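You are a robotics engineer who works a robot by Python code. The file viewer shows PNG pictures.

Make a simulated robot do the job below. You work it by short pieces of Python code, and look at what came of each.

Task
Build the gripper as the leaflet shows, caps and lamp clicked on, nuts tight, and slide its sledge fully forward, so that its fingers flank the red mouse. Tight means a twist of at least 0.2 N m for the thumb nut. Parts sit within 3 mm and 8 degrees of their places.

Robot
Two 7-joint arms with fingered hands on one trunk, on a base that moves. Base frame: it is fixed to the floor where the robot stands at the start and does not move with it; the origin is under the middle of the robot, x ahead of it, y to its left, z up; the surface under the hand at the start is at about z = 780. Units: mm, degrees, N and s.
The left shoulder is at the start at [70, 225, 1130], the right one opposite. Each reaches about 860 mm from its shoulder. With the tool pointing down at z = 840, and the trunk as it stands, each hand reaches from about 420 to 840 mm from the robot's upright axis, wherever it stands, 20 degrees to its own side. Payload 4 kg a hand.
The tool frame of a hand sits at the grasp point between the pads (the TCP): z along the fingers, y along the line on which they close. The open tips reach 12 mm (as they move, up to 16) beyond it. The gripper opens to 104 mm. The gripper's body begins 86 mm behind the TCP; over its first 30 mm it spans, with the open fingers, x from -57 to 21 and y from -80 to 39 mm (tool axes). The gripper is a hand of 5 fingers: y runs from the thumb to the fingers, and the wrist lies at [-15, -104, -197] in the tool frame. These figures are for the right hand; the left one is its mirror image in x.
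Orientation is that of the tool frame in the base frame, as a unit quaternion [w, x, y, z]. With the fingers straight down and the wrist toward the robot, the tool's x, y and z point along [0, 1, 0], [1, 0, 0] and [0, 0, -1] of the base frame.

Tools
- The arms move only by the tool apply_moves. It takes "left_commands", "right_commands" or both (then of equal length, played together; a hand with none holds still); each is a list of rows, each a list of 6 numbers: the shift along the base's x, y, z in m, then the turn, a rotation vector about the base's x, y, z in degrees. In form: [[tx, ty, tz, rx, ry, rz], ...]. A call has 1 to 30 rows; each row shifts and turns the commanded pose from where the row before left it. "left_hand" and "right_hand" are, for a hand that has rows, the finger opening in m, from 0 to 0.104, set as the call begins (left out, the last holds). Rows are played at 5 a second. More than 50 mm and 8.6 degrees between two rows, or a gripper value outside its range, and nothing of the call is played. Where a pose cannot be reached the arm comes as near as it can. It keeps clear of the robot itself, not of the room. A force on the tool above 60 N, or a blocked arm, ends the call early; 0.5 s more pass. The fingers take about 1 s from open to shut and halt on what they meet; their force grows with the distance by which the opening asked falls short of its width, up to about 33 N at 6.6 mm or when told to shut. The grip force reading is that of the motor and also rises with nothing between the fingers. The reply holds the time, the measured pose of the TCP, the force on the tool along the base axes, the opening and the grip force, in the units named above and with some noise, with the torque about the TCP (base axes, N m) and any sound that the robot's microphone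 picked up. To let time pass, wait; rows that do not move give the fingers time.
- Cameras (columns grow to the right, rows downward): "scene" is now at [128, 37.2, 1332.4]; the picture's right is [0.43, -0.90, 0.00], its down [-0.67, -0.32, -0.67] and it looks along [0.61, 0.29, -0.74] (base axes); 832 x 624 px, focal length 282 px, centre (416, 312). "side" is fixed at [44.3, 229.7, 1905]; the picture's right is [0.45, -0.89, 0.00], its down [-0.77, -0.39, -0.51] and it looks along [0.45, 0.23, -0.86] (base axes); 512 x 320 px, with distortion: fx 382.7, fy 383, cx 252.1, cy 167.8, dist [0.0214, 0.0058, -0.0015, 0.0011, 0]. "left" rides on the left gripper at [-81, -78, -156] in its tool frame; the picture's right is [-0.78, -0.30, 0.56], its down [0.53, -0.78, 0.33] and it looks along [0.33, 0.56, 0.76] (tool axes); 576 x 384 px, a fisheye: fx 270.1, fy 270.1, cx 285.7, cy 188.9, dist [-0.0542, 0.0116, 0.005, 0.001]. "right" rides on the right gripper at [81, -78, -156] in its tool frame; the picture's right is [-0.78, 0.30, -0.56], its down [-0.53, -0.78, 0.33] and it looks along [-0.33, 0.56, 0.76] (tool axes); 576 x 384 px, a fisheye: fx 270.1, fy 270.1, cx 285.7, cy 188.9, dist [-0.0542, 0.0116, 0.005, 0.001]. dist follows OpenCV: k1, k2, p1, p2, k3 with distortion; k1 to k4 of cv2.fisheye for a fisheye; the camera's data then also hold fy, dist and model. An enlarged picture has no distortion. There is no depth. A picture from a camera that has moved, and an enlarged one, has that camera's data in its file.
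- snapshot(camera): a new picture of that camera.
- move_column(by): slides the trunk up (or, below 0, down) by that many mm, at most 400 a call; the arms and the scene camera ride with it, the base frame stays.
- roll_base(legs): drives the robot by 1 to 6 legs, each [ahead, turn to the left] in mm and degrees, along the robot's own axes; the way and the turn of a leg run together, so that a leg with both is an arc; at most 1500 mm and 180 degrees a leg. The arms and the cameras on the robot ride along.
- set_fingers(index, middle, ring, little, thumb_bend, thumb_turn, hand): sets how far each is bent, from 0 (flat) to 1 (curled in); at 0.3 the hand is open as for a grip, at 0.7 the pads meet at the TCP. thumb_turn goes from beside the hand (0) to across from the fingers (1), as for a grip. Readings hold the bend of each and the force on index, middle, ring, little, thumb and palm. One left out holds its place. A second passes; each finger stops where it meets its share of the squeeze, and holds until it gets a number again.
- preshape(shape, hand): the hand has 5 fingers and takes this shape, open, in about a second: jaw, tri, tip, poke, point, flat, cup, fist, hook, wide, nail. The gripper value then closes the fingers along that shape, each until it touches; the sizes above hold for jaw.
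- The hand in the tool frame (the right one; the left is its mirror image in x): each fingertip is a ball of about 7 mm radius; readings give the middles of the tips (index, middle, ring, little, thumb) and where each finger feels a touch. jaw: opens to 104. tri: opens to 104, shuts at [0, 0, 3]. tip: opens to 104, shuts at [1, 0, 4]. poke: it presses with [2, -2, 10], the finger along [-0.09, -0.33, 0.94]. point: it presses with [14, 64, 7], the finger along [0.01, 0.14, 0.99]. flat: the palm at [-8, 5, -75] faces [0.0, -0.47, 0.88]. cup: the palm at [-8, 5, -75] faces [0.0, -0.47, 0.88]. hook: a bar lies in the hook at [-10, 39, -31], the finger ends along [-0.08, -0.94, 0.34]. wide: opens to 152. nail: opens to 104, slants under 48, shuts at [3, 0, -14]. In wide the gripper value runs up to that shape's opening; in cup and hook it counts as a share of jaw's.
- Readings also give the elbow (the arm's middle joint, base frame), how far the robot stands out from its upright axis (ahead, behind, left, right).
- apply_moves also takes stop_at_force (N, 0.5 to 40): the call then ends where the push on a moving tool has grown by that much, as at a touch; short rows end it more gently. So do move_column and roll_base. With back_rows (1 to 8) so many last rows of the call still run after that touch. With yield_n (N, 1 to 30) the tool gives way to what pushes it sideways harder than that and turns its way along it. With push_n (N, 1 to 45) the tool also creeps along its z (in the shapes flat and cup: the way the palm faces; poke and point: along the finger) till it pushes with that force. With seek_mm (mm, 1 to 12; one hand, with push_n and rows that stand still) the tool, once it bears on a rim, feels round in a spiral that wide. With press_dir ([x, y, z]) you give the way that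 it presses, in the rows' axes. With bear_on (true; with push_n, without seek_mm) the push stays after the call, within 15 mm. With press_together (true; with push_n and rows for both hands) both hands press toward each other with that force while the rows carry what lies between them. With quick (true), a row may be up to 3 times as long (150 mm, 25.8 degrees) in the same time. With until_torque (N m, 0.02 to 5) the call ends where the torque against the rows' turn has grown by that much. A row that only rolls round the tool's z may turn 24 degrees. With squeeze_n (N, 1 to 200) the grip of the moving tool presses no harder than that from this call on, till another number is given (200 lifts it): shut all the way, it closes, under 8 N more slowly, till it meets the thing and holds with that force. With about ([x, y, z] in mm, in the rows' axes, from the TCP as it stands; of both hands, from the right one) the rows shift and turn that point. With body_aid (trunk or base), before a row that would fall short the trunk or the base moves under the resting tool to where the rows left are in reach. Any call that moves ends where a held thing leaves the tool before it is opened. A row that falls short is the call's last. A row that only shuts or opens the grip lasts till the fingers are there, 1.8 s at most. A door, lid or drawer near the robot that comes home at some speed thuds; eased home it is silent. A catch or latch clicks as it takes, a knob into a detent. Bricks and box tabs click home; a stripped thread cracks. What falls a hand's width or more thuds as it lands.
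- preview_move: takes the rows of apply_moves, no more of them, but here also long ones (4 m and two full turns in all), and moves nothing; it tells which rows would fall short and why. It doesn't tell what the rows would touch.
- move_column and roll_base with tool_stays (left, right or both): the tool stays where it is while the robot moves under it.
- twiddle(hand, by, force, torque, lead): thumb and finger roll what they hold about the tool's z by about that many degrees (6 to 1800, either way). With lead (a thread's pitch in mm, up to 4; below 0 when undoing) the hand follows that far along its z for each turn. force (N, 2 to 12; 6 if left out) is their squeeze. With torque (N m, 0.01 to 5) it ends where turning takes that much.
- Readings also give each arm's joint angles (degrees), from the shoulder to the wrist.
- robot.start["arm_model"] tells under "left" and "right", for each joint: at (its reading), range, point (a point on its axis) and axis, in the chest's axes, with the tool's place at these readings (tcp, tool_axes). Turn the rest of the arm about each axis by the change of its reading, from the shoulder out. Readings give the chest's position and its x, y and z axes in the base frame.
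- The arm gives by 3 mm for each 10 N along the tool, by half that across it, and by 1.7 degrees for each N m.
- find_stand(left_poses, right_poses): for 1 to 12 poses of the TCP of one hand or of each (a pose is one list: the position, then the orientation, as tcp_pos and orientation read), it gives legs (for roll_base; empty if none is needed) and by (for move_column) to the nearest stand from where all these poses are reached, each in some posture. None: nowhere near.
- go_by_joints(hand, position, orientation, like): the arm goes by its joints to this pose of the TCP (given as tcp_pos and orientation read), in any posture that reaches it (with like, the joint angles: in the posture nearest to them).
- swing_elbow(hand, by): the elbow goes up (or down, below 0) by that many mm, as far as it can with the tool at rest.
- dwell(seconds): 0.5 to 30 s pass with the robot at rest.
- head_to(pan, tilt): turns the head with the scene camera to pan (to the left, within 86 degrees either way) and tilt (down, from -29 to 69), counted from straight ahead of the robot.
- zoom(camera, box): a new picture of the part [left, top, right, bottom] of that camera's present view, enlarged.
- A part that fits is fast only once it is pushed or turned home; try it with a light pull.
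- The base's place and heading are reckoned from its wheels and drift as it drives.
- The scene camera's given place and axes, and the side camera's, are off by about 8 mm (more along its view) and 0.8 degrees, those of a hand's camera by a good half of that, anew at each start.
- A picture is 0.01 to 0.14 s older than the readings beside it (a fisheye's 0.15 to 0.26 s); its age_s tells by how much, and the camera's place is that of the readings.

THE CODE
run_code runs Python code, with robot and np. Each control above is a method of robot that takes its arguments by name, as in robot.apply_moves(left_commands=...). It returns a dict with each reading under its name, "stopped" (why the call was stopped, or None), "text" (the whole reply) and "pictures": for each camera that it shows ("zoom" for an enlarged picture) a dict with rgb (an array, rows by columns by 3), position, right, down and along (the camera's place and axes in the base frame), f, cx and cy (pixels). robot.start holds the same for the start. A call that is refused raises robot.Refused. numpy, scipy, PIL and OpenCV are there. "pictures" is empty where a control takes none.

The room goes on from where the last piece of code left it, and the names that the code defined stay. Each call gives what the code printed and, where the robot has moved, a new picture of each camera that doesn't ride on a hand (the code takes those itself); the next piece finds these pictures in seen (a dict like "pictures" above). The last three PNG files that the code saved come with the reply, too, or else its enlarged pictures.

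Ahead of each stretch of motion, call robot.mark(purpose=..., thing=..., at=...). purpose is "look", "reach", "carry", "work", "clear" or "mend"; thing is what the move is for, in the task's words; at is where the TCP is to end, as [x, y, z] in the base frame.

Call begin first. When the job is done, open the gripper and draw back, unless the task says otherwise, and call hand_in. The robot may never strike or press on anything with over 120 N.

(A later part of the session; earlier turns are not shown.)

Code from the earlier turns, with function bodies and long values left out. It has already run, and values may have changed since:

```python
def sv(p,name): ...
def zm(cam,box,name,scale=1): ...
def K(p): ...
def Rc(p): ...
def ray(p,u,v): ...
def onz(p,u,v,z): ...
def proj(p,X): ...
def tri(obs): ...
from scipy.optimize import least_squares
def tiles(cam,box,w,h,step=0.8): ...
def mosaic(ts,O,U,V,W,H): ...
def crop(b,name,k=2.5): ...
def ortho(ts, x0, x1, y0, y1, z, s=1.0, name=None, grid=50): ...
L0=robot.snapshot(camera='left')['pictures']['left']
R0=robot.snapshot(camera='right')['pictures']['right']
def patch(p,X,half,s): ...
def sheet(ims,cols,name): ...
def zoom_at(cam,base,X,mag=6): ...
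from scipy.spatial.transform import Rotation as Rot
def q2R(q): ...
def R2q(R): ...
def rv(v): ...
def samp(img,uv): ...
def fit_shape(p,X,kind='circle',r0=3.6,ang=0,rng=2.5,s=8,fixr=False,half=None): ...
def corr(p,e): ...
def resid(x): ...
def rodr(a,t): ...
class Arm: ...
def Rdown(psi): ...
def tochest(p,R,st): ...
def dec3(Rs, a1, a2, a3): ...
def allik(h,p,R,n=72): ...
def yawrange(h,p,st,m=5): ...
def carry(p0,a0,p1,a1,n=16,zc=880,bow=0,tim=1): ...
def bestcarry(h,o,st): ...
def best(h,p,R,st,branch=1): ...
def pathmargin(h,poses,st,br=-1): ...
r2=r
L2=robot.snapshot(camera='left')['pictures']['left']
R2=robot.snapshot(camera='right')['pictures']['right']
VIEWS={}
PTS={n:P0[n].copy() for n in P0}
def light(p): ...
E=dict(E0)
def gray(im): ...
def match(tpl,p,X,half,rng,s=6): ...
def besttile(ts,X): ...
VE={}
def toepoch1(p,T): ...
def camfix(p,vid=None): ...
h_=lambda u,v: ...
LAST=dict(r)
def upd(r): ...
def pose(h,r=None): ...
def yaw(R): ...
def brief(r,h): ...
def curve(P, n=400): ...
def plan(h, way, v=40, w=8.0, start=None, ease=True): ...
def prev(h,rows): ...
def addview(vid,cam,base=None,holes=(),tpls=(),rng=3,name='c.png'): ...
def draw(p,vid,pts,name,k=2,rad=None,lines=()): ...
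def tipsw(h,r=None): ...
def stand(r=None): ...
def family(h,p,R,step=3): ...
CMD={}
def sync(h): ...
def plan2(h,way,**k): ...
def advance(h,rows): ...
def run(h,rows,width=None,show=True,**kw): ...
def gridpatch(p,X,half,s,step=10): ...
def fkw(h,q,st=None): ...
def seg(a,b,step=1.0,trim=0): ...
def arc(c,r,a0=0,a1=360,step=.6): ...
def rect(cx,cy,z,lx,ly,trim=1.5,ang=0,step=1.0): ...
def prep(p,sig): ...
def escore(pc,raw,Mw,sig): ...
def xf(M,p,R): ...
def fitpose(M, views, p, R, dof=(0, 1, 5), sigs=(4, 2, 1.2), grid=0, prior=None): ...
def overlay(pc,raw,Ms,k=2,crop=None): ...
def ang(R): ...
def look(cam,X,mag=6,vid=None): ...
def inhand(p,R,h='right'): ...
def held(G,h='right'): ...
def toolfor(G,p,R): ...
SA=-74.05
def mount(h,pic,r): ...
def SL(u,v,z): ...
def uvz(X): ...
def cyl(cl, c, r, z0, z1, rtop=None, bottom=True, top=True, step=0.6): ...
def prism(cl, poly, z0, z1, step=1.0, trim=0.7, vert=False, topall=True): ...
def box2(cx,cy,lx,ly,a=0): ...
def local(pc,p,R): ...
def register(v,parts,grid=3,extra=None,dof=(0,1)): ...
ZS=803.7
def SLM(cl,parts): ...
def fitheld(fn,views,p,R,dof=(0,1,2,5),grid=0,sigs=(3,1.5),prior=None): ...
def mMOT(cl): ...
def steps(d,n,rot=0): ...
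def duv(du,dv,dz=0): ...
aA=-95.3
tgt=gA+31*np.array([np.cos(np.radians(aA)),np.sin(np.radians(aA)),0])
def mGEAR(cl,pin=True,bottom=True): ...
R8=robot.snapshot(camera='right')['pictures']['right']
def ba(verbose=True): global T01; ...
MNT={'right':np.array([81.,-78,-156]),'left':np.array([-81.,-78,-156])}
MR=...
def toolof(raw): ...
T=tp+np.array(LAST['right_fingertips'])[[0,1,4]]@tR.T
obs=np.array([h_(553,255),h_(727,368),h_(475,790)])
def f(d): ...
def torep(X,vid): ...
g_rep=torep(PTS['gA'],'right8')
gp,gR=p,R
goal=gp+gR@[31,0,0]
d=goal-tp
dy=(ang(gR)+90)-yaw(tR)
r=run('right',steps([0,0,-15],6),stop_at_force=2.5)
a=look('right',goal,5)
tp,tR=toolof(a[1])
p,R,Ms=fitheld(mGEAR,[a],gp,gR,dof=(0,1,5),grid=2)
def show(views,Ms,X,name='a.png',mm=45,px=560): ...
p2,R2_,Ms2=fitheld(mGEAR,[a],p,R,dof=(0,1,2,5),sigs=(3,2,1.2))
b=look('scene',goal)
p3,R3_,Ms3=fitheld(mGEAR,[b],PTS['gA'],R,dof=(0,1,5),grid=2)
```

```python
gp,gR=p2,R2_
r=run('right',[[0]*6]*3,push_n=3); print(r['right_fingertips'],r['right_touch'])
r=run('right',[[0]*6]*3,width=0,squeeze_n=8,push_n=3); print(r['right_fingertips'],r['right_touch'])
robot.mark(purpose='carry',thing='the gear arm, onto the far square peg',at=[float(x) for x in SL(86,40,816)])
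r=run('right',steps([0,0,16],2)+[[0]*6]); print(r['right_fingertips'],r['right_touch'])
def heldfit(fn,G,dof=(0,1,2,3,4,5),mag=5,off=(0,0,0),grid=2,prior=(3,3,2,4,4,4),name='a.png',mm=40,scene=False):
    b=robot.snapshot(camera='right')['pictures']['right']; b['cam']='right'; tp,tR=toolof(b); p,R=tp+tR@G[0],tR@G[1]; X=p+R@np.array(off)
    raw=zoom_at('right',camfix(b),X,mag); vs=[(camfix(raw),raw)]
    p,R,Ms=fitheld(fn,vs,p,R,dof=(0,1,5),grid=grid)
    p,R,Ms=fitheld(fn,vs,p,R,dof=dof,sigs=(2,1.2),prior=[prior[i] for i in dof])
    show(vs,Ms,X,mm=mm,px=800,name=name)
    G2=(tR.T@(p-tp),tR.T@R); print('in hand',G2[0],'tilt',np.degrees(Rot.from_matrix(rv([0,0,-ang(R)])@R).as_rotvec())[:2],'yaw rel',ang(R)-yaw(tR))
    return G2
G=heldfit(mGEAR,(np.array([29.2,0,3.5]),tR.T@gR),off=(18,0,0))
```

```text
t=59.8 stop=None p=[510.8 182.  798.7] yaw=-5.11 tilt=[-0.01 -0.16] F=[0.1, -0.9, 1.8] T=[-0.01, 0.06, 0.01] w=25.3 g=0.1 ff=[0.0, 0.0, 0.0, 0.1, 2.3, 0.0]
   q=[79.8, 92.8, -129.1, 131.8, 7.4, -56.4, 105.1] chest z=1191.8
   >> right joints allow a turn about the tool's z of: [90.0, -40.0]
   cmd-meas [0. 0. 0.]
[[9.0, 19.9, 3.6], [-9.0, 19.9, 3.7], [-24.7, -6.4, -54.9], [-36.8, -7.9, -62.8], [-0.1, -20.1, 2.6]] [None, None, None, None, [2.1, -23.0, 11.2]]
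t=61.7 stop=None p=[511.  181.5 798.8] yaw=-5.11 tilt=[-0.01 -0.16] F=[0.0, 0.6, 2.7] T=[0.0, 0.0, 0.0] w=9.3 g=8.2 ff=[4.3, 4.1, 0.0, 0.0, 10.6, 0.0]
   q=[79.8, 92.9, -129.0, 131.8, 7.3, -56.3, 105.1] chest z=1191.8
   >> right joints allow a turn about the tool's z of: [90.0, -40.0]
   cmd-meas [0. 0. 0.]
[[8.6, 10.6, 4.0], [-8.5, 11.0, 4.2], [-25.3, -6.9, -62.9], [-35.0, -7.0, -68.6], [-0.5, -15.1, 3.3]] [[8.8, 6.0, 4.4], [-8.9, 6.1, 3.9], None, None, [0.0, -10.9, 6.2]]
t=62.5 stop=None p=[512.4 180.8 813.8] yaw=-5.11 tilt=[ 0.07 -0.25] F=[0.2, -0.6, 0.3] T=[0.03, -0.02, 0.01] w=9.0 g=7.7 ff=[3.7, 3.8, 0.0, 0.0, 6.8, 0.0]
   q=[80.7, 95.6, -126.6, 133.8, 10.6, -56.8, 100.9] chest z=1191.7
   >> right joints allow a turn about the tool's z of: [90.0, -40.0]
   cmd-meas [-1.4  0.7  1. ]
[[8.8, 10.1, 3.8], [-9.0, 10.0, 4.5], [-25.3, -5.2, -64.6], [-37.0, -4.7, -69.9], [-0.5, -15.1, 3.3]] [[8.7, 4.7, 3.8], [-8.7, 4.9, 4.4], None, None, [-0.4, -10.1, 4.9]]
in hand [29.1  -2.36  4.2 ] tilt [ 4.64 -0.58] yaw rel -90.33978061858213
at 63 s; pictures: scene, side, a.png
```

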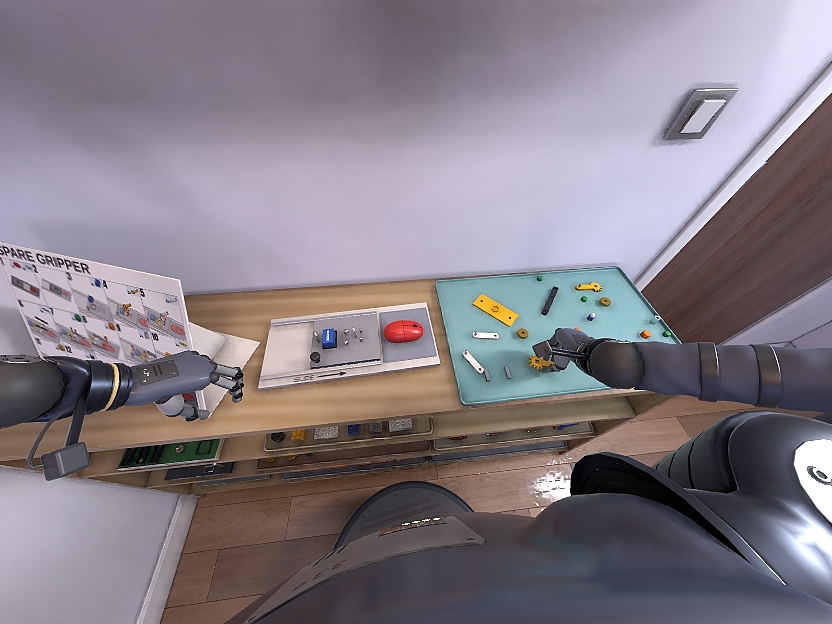

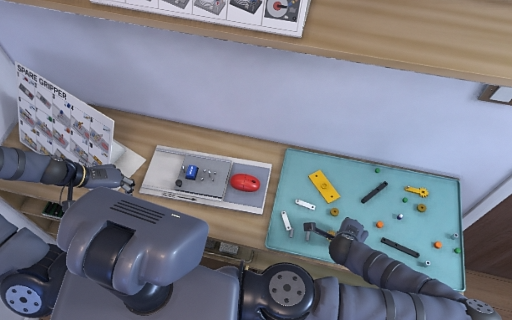

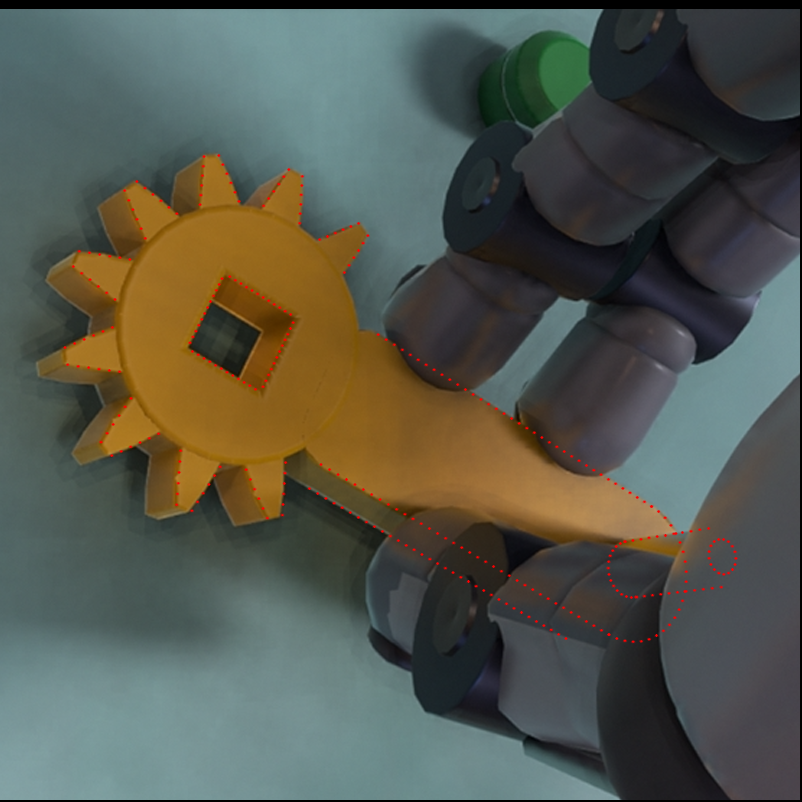

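```python
def truepose(h='right'):
    b=robot.snapshot(camera=h)['pictures'][h]; b['cam']=h; return toolof(b)
def sync(h): CMD[h]=truepose(h)
def go(way,width=None,v=45,w=8,still=2,h='right',**kw):
    rows=plan2(h,way,v=v,w=w)+[[0]*6]*still
    pv=robot.preview_move(**{h+'_commands':rows[:30]})['text']
    if 'fall short' in pv: print('NOT RUN',len(rows),pv); return None
    return run(h,rows,width=width,**kw)
print(CMD['right'][0],truepose()[0]); sync('right')
TG=(SL(66,16,ZS+8),rv([0,0,SA+50]))
tp,ty,tl=toolfor(G,TG[0]+[0,0,16],TG[1]); print(tp,ty,tl)
p,R=CMD['right']
r=go([(p+[15,10,70],yaw(R)+5),((585,420,900),35),(tp+[0,0,70],ty,tl),(tp,ty,tl)],v=40,w=7)
def hover(fn,G,X,pa,pb,pc,ex=None,mag=4.5,dof=(0,1,2,3,4,5),mm=38,cams='rsl',prior=(3,3,2,3,3,3),px=640,grid=2.5,dofr=(0,1)):
    vs=[]
    for c,cam,parts,m in(('r','right',pa,mag),('s','scene',pb,6),('l','left',pc,7)):
        if c in cams:
            v=register(look(cam,X,m),parts,extra=ex,dof=dofr); vs.append(v); print(cam,'reg',v[3][:2],end='  ')
    tp,tR=toolof(vs[0][1]); p,R=tp+tR@G[0]-vs[0][3],tR@G[1]; p0=p.copy()
    p,R,Ms=fitheld(fn,vs,p,R,dof=(0,1),grid=grid,sigs=(2.5,))
    p,R,Ms=fitheld(fn,vs,p,R,dof=dof,sigs=(2,1.2),prior=[prior[i] for i in dof])
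    print('\npart uvz',uvz(p)-[0,0,ZS],'(pred',uvz(p0)-[0,0,ZS],') ang',round(ang(R)-SA,2),'tilt',np.degrees(Rot.from_matrix(rv([0,0,-ang(R)])@R).as_rotvec())[:2])
    show(vs,Ms,X,mm=mm,px=px); return p,R,vs
def mMOTs(cl): return prism(cl,box2(26.5,0,23.6,37.6),7,21.8,trim=2,vert=True,topall=False)
if r:
    p,R,vs=hover(mGEAR,G,SL(74,14,ZS+16),['sqN','front','frame'],['sqN','rdN','rdF','front','frame'],['sqN','rdN','front','frame'])
```

```text
[511.  181.5 814.8] [510.65 180.6  813.05]
[558.3  657.61 831.36] 66.28802542551065 [-3.72  2.38 -0.02]
t=64.5 stop=stopped in row 8 (right hand): the held thing left the tool; the commanded pose is now the measured one p=[565.8 352.8 893.8] yaw=24.08 tilt=[-0.38  0.25] F=[-0.1, 0.1, -0.4] T=[0.02, -0.02, -0.02] w=0.0 g=3.9 ff=[0.1, 0.1, 0.0, 0.0, 0.1, 0.0]
   q=[85.3, 73.1, -106.6, 130.3, 38.8, -59.4, 72.3] chest z=1192.7
   >> right joints allow a turn about the tool's z of: [110.0, -220.0]
   >> stopped in row 8 (right hand): the held thing left the tool; the commanded pose is now the measured one
   cmd-meas [-1.43 -0.89 -0.06]
right reg [-2.65  4.  ]  scene reg [2.02 0.3 ]  left reg [ 3.49 -3.66]  
part uvz [241.11 -61.82  84.25] (pred [354.28 -43.04  85.7 ] ) ang 8.02 tilt [3.36 0.4 ]
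at 64 s; pictures: scene, side, a.png
```

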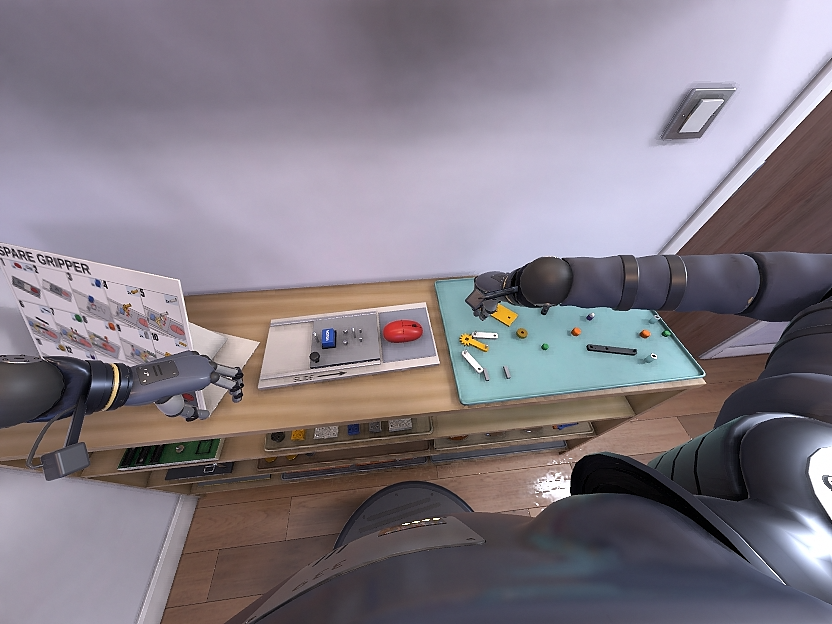

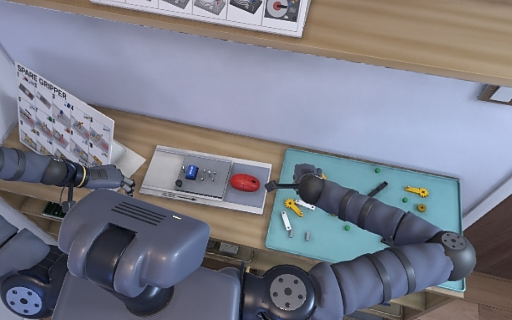

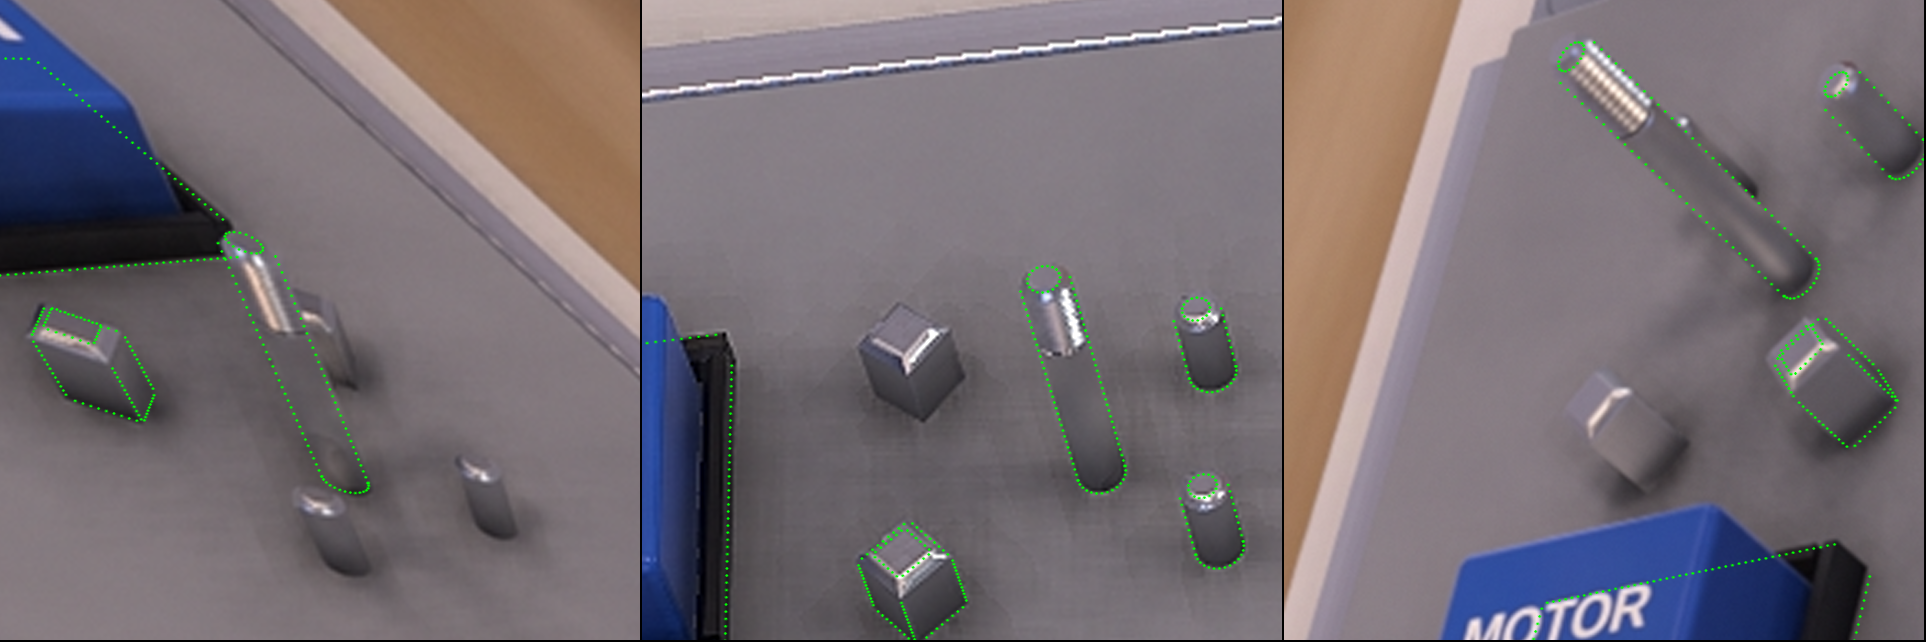

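```python
print(LAST['text'].split('head pan')[1])
b=look('scene',np.array([550,350,793.])); s_=look('side',np.array([550,350,793.])); a=look('right',np.array([550,350,793.]),3)
sheet([gridpatch(v[0],np.array([545,350,793.3]),75,4.2) for v in(b,s_,a)],3,'a.png')
sv(b[1],'b.png')
```

```text
, tilt: [-15.0, 52.1]
stopped in row 8 (right hand): the held thing left the tool; the commanded pose is now the measured one
at 64 s; pictures: a.png, b.png
```

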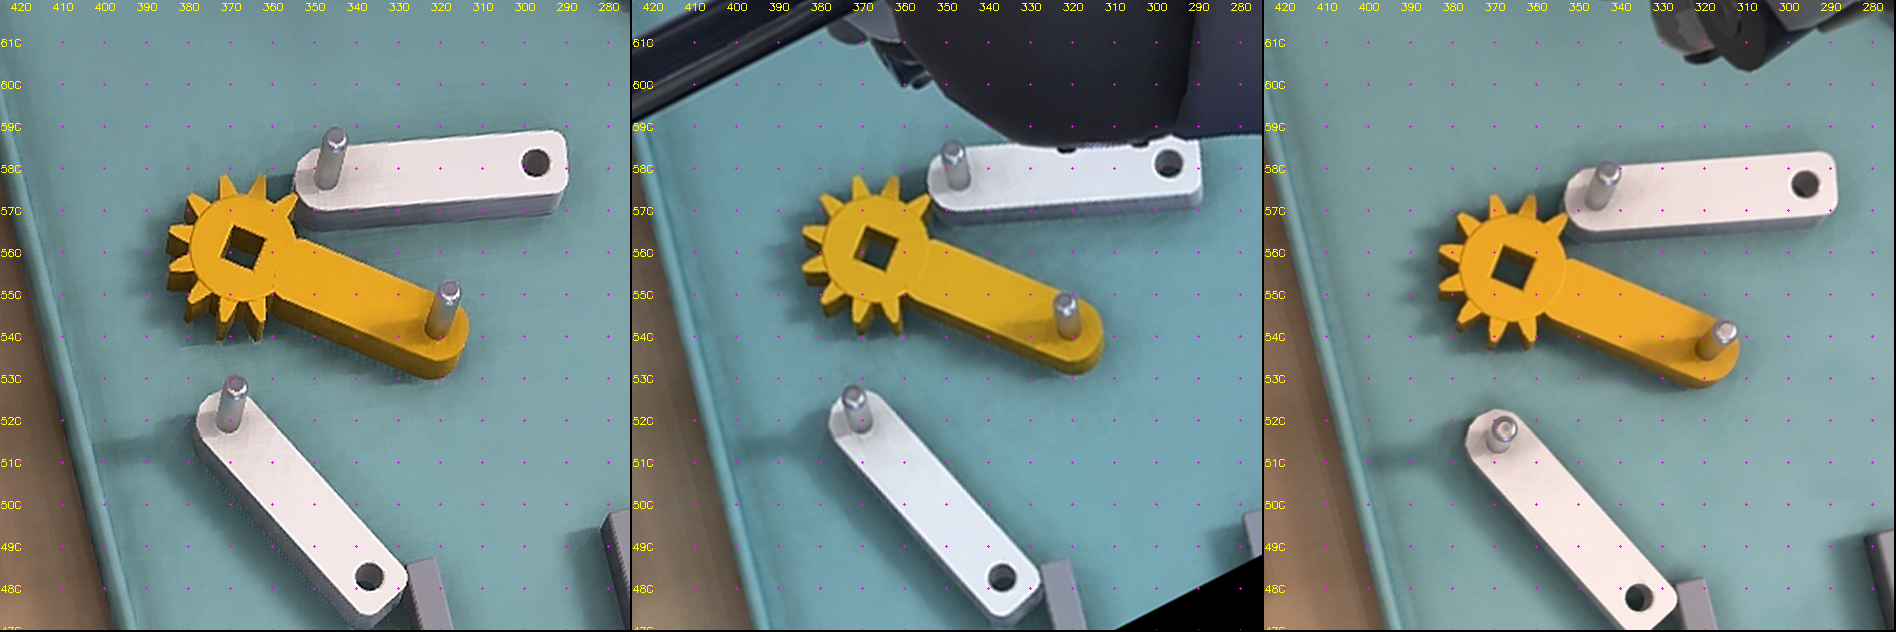

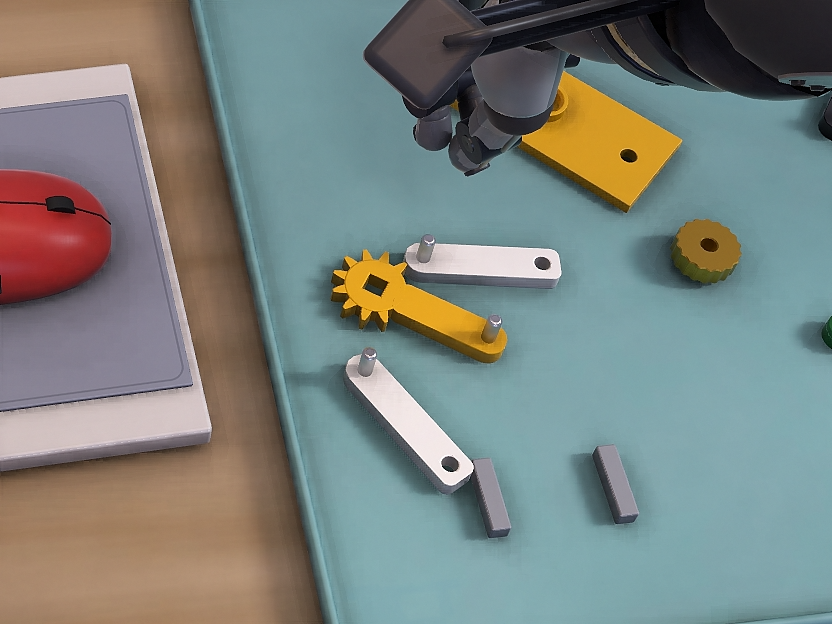

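```python
gp,gR,Ms=fitheld(mGEAR,[b,s_],np.array([561,366.5,793.3]),rv([0,0,-112.5]),dof=(0,1,5),grid=2); print(gp,ang(gR))
goal=gp+gR@[36,0,0]
robot.mark(purpose='mend',thing='the dropped gear arm, picked up again',at=[float(goal[0]),float(goal[1]),785.])
r=upd(robot.preshape(shape='nail',hand='right')); print(r['right_fingertips'],r['right_gripper_width'])
r=go([((goal[0],goal[1],850),ang(gR)+90),((goal[0],goal[1],825),ang(gR)+90)],width=24,v=30); print(r['right_fingertips'])
a=look('right',pose('right')[0],3.5); tp,tR=toolof(a[1]); T=tp+np.array(LAST['right_fingertips'])[[0,1,4]]@tR.T
c=look('left',tp,8); b=look('scene',tp)
sheet([draw(a[1],None,T,None,k=1.6,rad=7),draw(c[1],None,T,None,k=1.6,rad=7)],2,'a.png'); _=draw(b[1],None,T,'b.png',k=1.5,rad=7)
```

```text
[560.82 367.06 793.3 ] -112.54179142994047
[[1.2, 54.6, 2.7], [-9.6, -5.9, -44.2], [-24.8, -7.2, -56.5], [-37.2, -7.7, -61.6], [-0.2, -57.0, 2.0]] 94.5
t=68.3 stop=None p=[550.1 334.8 825. ] yaw=-22.17 tilt=[0. 0.] F=[0.2, -0.2, -0.2] T=[0.01, 0.01, -0.02] w=24.1 g=0.0 ff=[0.0, 0.0, 0.0, 0.1, 0.0, 0.1]
   q=[73.5, 57.9, -107.2, 126.5, 31.5, -91.2, 124.4] chest z=1190.5
   >> right joints allow a turn about the tool's z of: [60.0, -80.0]
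   cmd-meas [-3.08 -0.99  0.  ]
[[3.8, 19.0, -12.2], [-9.9, -4.3, -46.7], [-25.2, -6.6, -54.5], [-36.3, -8.9, -62.5], [1.9, -19.9, -14.5]]
at 68 s; pictures: scene, side, a.png, b.png
```

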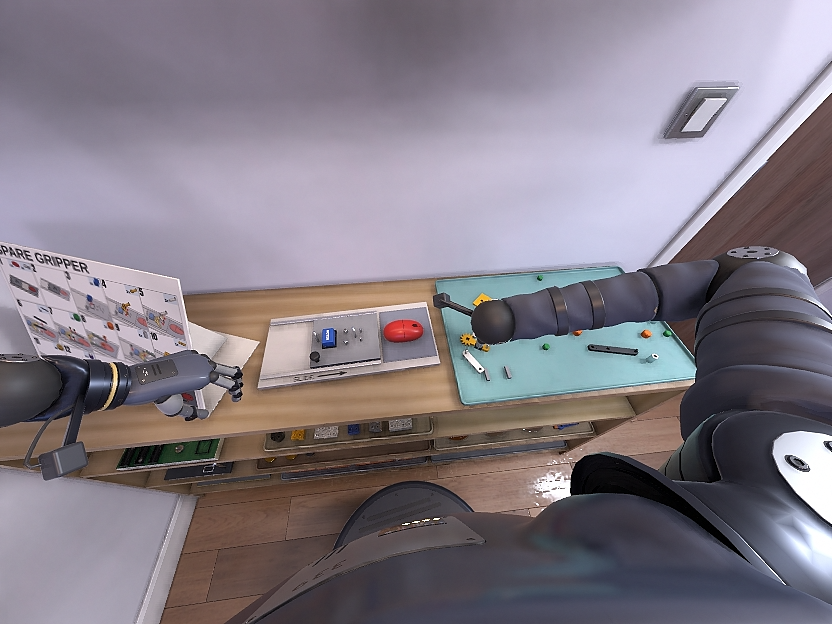

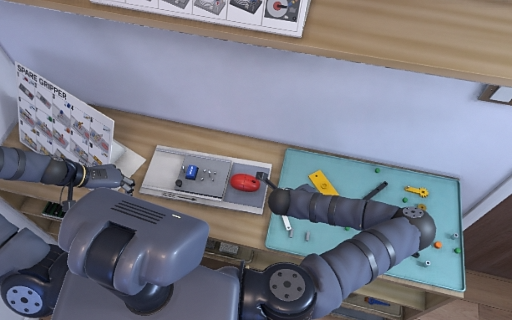

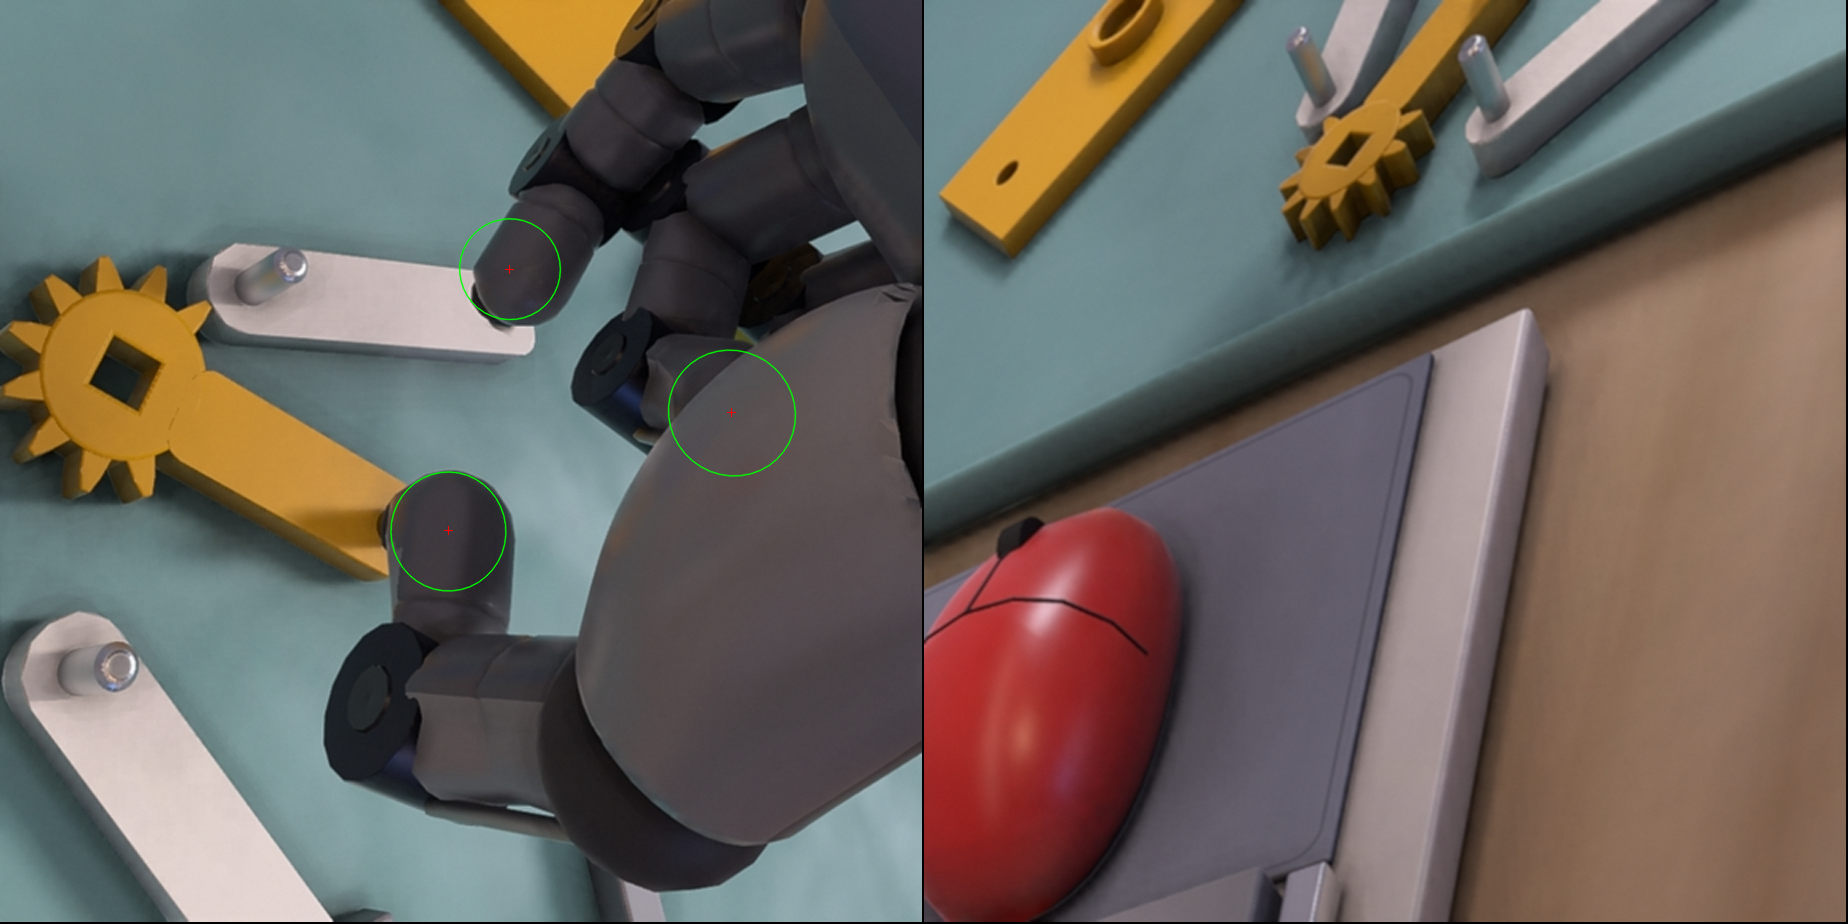

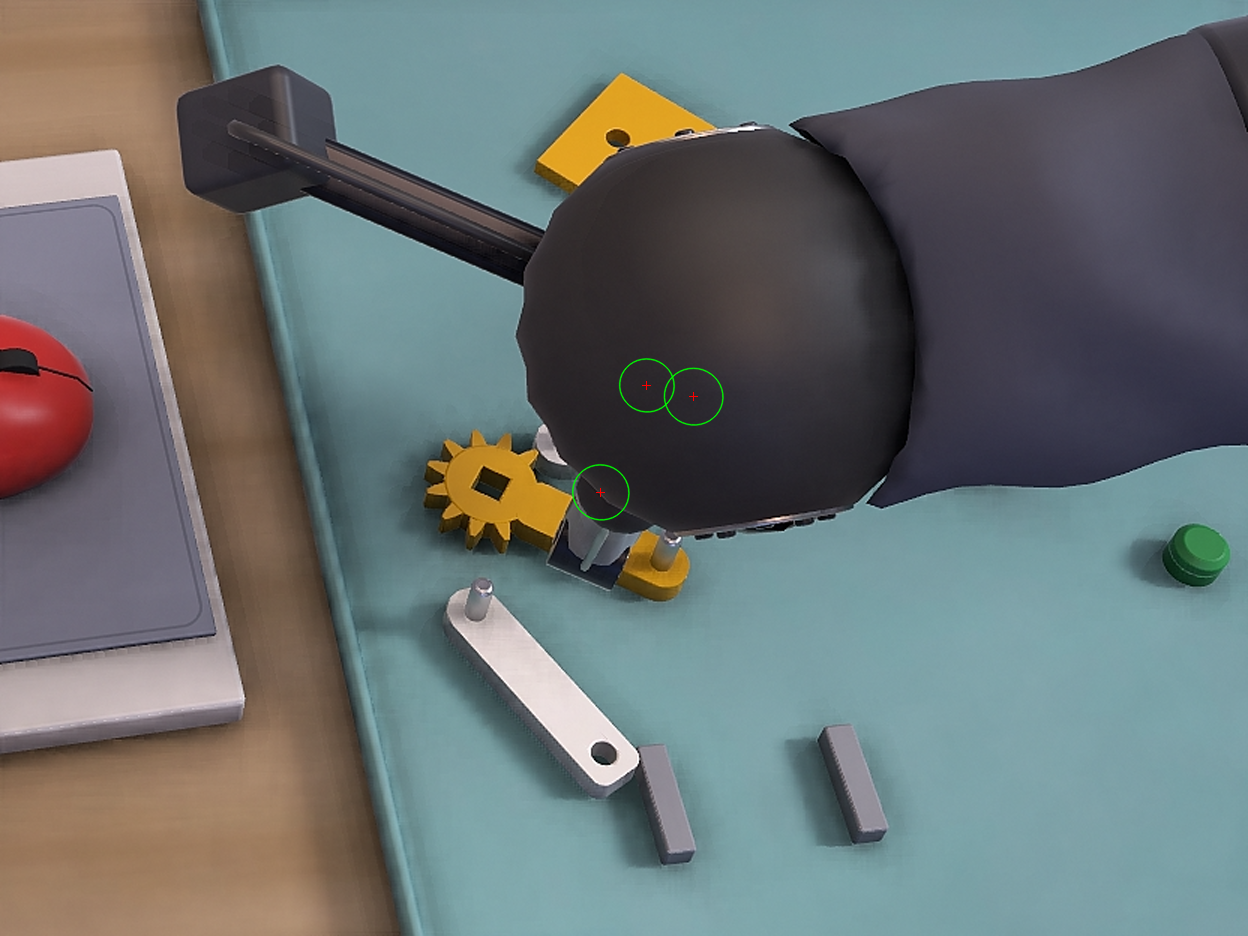

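```python
a=look('right',gp+gR@[15,0,0],5); tp,tR=toolof(a[1])
p,R,Ms=fitheld(mGEAR,[a],gp,gR,dof=(0,1,5),grid=4); print(p,ang(R))
p2,R2_,Ms2=fitheld(mGEAR,[a],p,R,dof=(0,1,2,5),sigs=(3,2,1.2)); print(p2,ang(R2_),tp,CMD['right'][0])
gp,gR=p,R
def aim(X,yw,off):
    # put the tool-frame point off over X (horizontally); returns the commanded position and yaw
    tp,tR=truepose(); cp,cR=CMD['right']; dy=(yw-yaw(tR)+180)%360-180
    want=np.array(X,float)-Rdown(yw)@np.array([off[0],off[1],0.]); d=want-tp
    return cp+d,yaw(cR)+dy
cp,cy=aim(np.r_[(gp+gR@[38,0,0])[:2],800],ang(gR)+90,(2.8,1.5))
r=go([(cp+[0,0,10],cy),(cp-[0,0,10],cy)],width=22,v=15,still=0)
r=run('right',steps([0,0,-14],7),stop_at_force=2.5); print(r['right_fingertips'],r['right_touch'])
a=look('right',gp+gR@[28,0,0],5); tp,tR=toolof(a[1]); print(tp)
p2,R2_,Ms2=fitheld(mGEAR,[a],gp,gR,dof=(0,1,2,5),sigs=(3,2,1.2)); print(p2,ang(R2_),tR.T@(p2-tp))
show([a],Ms2,gp+gR@[28,0,0],mm=42,px=900)
```

```text
[559.03 371.03 793.3 ] -112.19428154868704
[559.72 370.12 790.82] -112.23217794242886 [550.31 336.44 823.48] [547.02 333.81 825.  ]
t=69.4 stop=None p=[542.  332.3 791.9] yaw=-22.18 tilt=[-0.03 -0.16] F=[0.5, 0.6, -1.0] T=[0.03, 0.0, -0.01] w=21.9 g=0.1 ff=[0.0, 0.1, 0.1, 0.0, 0.0, 0.1]
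   q=[68.9, 56.4, -108.7, 124.1, 26.8, -89.4, 127.0] chest z=1190.5
   >> right joints allow a turn about the tool's z of: [60.0, -90.0]
   cmd-meas [-3.06 -1.11 -0.38]
t=71.2 stop=stopped in row 7 (right hand): the force on the tool changed by as much as was asked; the commanded pose now lies on the row's line, as far along as the tool got p=[541.  332.5 784.3] yaw=-22.18 tilt=[-0.03 -0.16] F=[0.0, 0.5, 1.1] T=[-0.07, -0.01, 0.04] w=21.9 g=0.0 ff=[0.1, 1.2, 0.0, 0.0, 0.0, 0.1]
   q=[67.8, 56.1, -108.8, 123.2, 25.9, -88.8, 127.4] chest z=1190.4
   >> right joints allow a turn about the tool's z of: [60.0, -90.0]
   >> stopped in row 7 (right hand): the force on the tool changed by as much as was asked; the commanded pose now lies on the row's line, as far along as the tool got
   cmd-meas [-0.14 -0.53 -0.37]
[[2.9, 17.7, -13.9], [-9.0, -2.9, -48.6], [-25.2, -6.6, -54.5], [-36.3, -8.9, -62.5], [1.9, -19.0, -15.0]] [None, [-10.4, 6.0, -23.2], None, None, None]
[540.86 331.97 783.93]
[557.43 371.56 793.9 ] -110.58850820484578 [ 42.92   0.48 -10.  ]
at 71 s; pictures: scene, side, a.png
```

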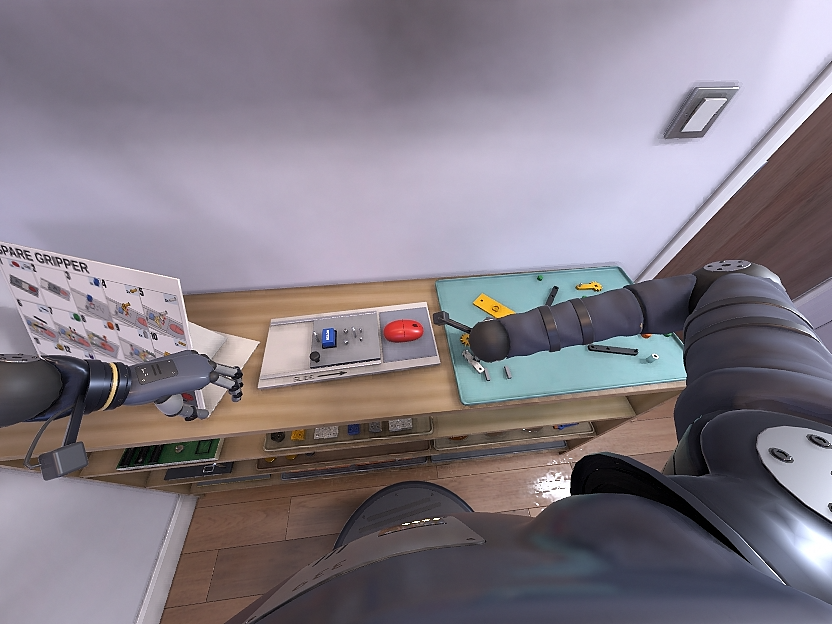

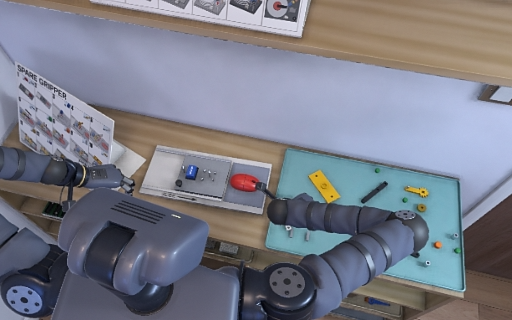

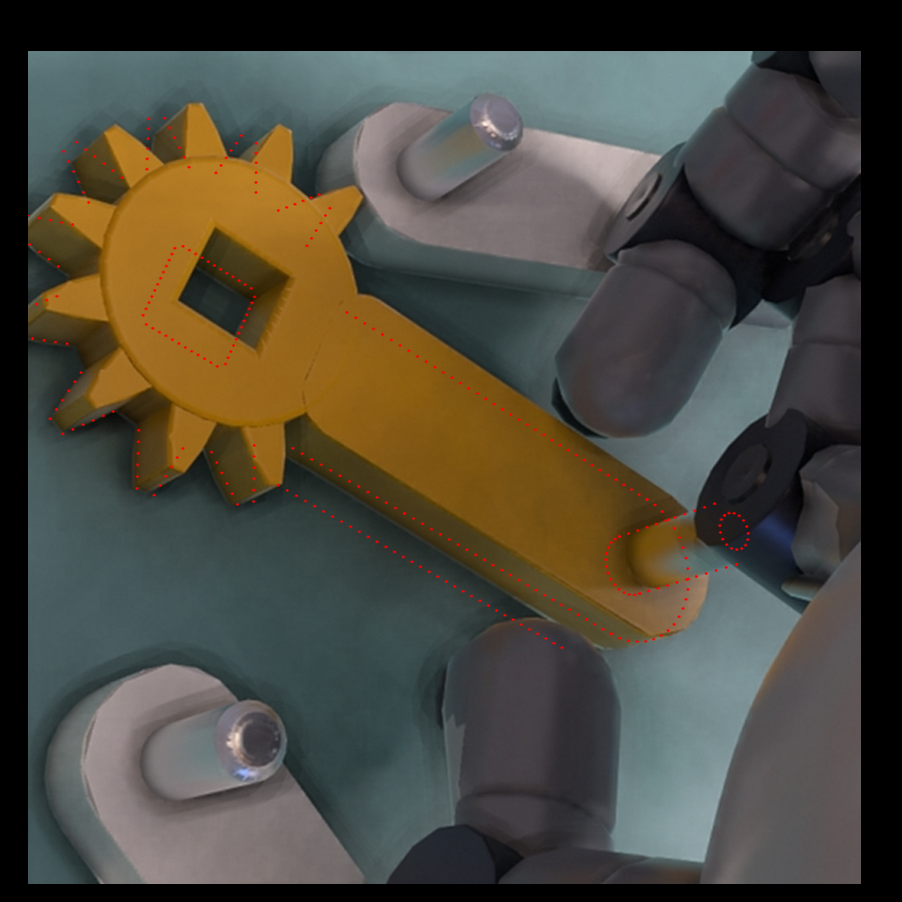

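```python
p,R,Ms=fitheld(mGEAR,[a],np.array([560.8,367,793.3]),rv([0,0,-112.5]),dof=(0,1,5),grid=4); print(p,ang(R))
p2,R2_,Ms2=fitheld(mGEAR,[a],p,R,dof=(0,1,2,5),sigs=(2,1.2)); print(p2,ang(R2_),'hub in tool',tR.T@(p2-tp),'pin top',tR.T@(p2+R2_@[50,0,15.5]-tp))
show([a],Ms2,gp+gR@[28,0,0],mm=42,px=900)
print(LAST['right_bend'])
for cam,parts in(('left',['sqN','sqF','rdN','front']),('scene',['sqN','sqF','rdN','rdF','front'])):
    v=register(look(cam,SL(80,0,815),6),parts,grid=6); print(cam,v[3],v[1]['position'])
print(truepose('left')[0],pose('left')[0])
sv(look('side',tp)[1],'b.png')
```

```text
[560.01 367.97 793.3 ] -112.23752058292354
[559.91 368.1  793.57] -112.2100286895926 hub in tool [40.64  4.07 -9.66] pin top [ -9.37   4.01 -25.12]
[0.72, 0.93, 0.95, 0.96, 0.5, 1.0]
left [ 4.6  -1.53  0.  ] [ 189.4  795.4 1061.9]
scene [1.79 0.38 0.  ] [ 170.1  460.1 1386.9]
[299.91 806.4  904.89] [298.2 808.2 903.9]
at 71 s; pictures: a.png, b.png
```

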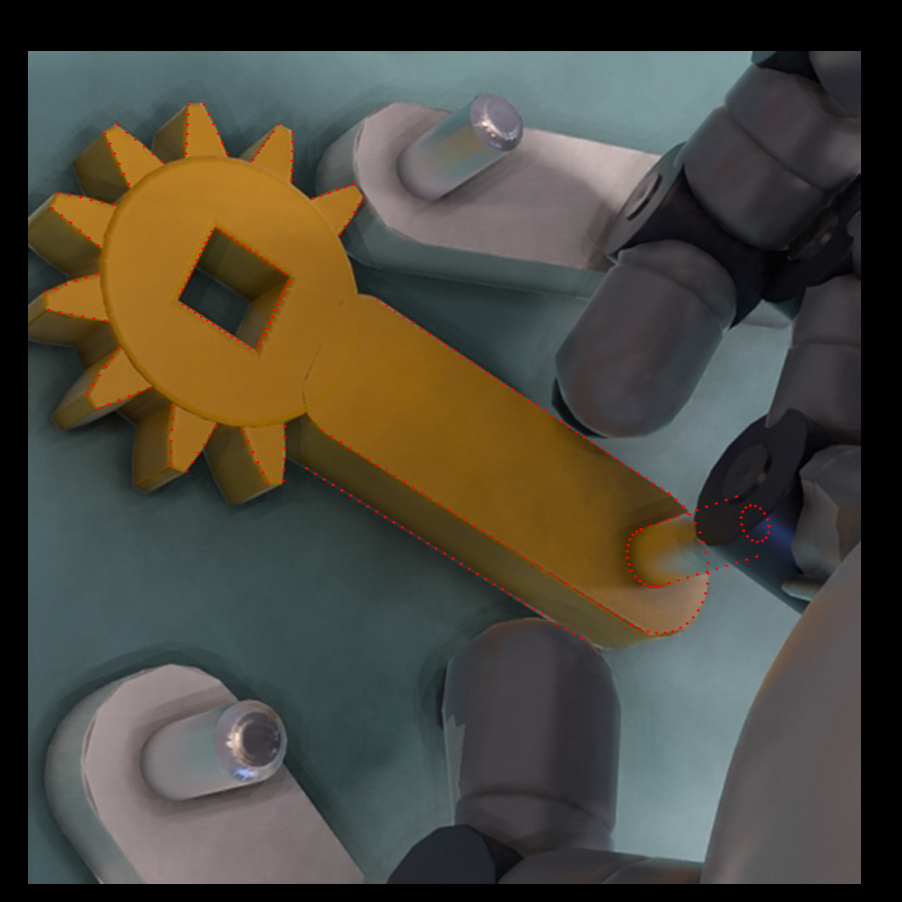

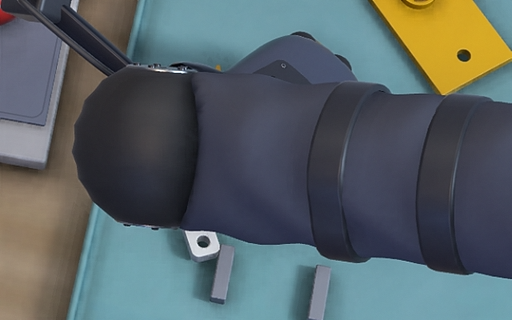

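```python
gp,gR=p2,R2_
def fing(r=None):
    r=r or LAST; print('   tips',r['right_fingertips'],'\n   touch',r.get('right_touch'),r['right_finger forces'],r['right_bend'])
y=CMD['right'][1][:,1]
r=run('right',steps(y*1.3+[0,0,-1],1)+[[0]*6]*4,push_n=6); fing(); print(truepose()[0])
a=look('right',gp+gR@[28,0,0],5); tp,tR=toolof(a[1])
p2,R2_,Ms2=fitheld(mGEAR,[a],gp,gR,dof=(0,1,5),grid=3); p2,R2_,Ms2=fitheld(mGEAR,[a],p2,R2_,dof=(0,1,2,5),sigs=(2,1.2)); print('hub in tool',tR.T@(p2-tp))
show([a],Ms2,gp+gR@[28,0,0],mm=42,px=900)
```

```text
t=72.5 stop=None p=[543.3 332.4 782.3] yaw=-22.27 tilt=[-0.19 -0.13] F=[-1.1, -0.7, 8.1] T=[-0.05, -0.07, 0.0] w=22.0 g=0.0 ff=[0.9, 6.6, 0.0, 0.0, 0.0, 0.0]
   q=[67.7, 56.0, -108.7, 122.8, 25.7, -88.6, 127.2] chest z=1191.6
   >> right joints allow a turn about the tool's z of: [60.0, -90.0]
   cmd-meas [-0.66 -0.11  0.95]
   tips [[2.9, 17.7, -13.9], [-8.1, -3.6, -47.9], [-25.2, -6.6, -54.5], [-36.3, -8.9, -62.5], [1.9, -19.0, -15.0]] 
   touch [[3.3, 28.4, -10.3], [-9.8, 5.6, -23.9], None, None, None] [0.9, 6.6, 0.0, 0.0, 0.0, 0.0] [0.72, 0.93, 0.95, 0.96, 0.5, 1.0]
[542.64 332.29 783.25]
hub in tool [40.59  3.39 -9.93]
at 73 s; pictures: scene, side, a.png
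```

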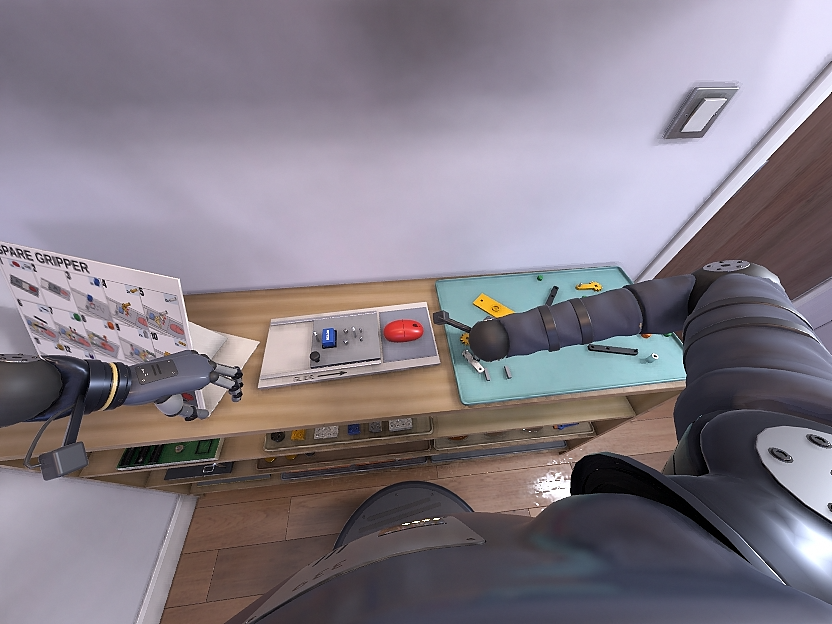

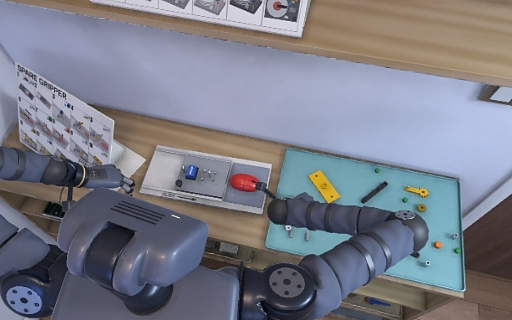

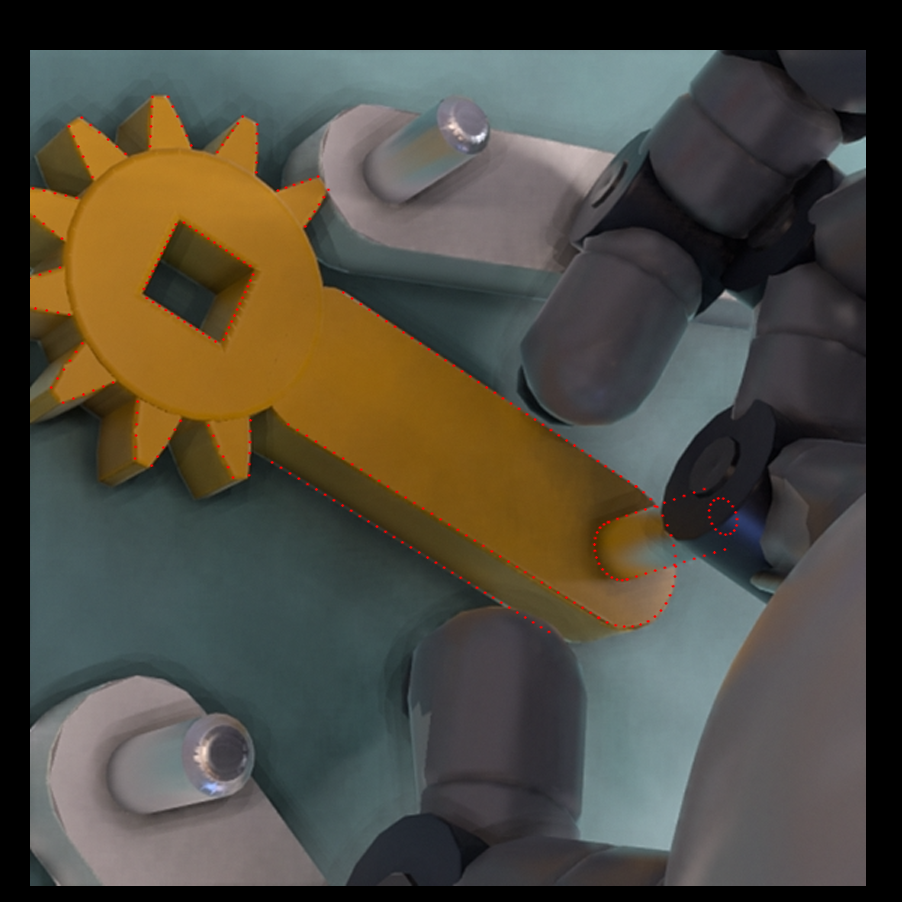

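```python
r=run('right',steps([0,0,2],1))
r=upd(robot.set_fingers(middle=1.0,hand='right')); brief(r,'right'); fing()
a=look('right',gp+gR@[38,0,0],4); sv(a[1],'a.png')
```

```text
t=73.0 stop=None p=[543.2 331.3 784.1] yaw=-22.17 tilt=[-0.1  -0.06] F=[-0.3, 0.4, 4.7] T=[0.0, -0.05, 0.03] w=22.0 g=0.1 ff=[0.0, 4.3, 0.0, 0.1, 0.0, 0.0]
   q=[67.7, 56.2, -108.6, 123.1, 25.7, -88.7, 127.2] chest z=1191.5
   >> right joints allow a turn about the tool's z of: [60.0, -90.0]
   cmd-meas [-0.56  0.99  1.15]
t=73.9 stop=None p=[543.3 330.9 783.6] yaw=-22.17 tilt=[-0.1  -0.06] F=[0.1, -0.2, 3.4] T=[-0.04, 0.05, -0.02] w=22.2 g=1.4 ff=[0.0, 2.8, 0.1, 0.0, 0.0, 0.1]
   q=[67.7, 56.3, -108.6, 123.0, 25.7, -88.6, 127.1] chest z=1191.6
   tips [[2.9, 17.7, -13.9], [-10.2, -6.1, -47.5], [-25.2, -6.6, -54.5], [-36.3, -8.9, -62.5], [1.9, -19.0, -15.0]] 
   touch [None, [-10.1, 3.9, -24.6], None, None, None] [0.0, 2.8, 0.1, 0.0, 0.0, 0.1] [0.72, 0.93, 0.95, 0.96, 0.5, 1.0]
at 74 s; pictures: scene, side, a.png
```

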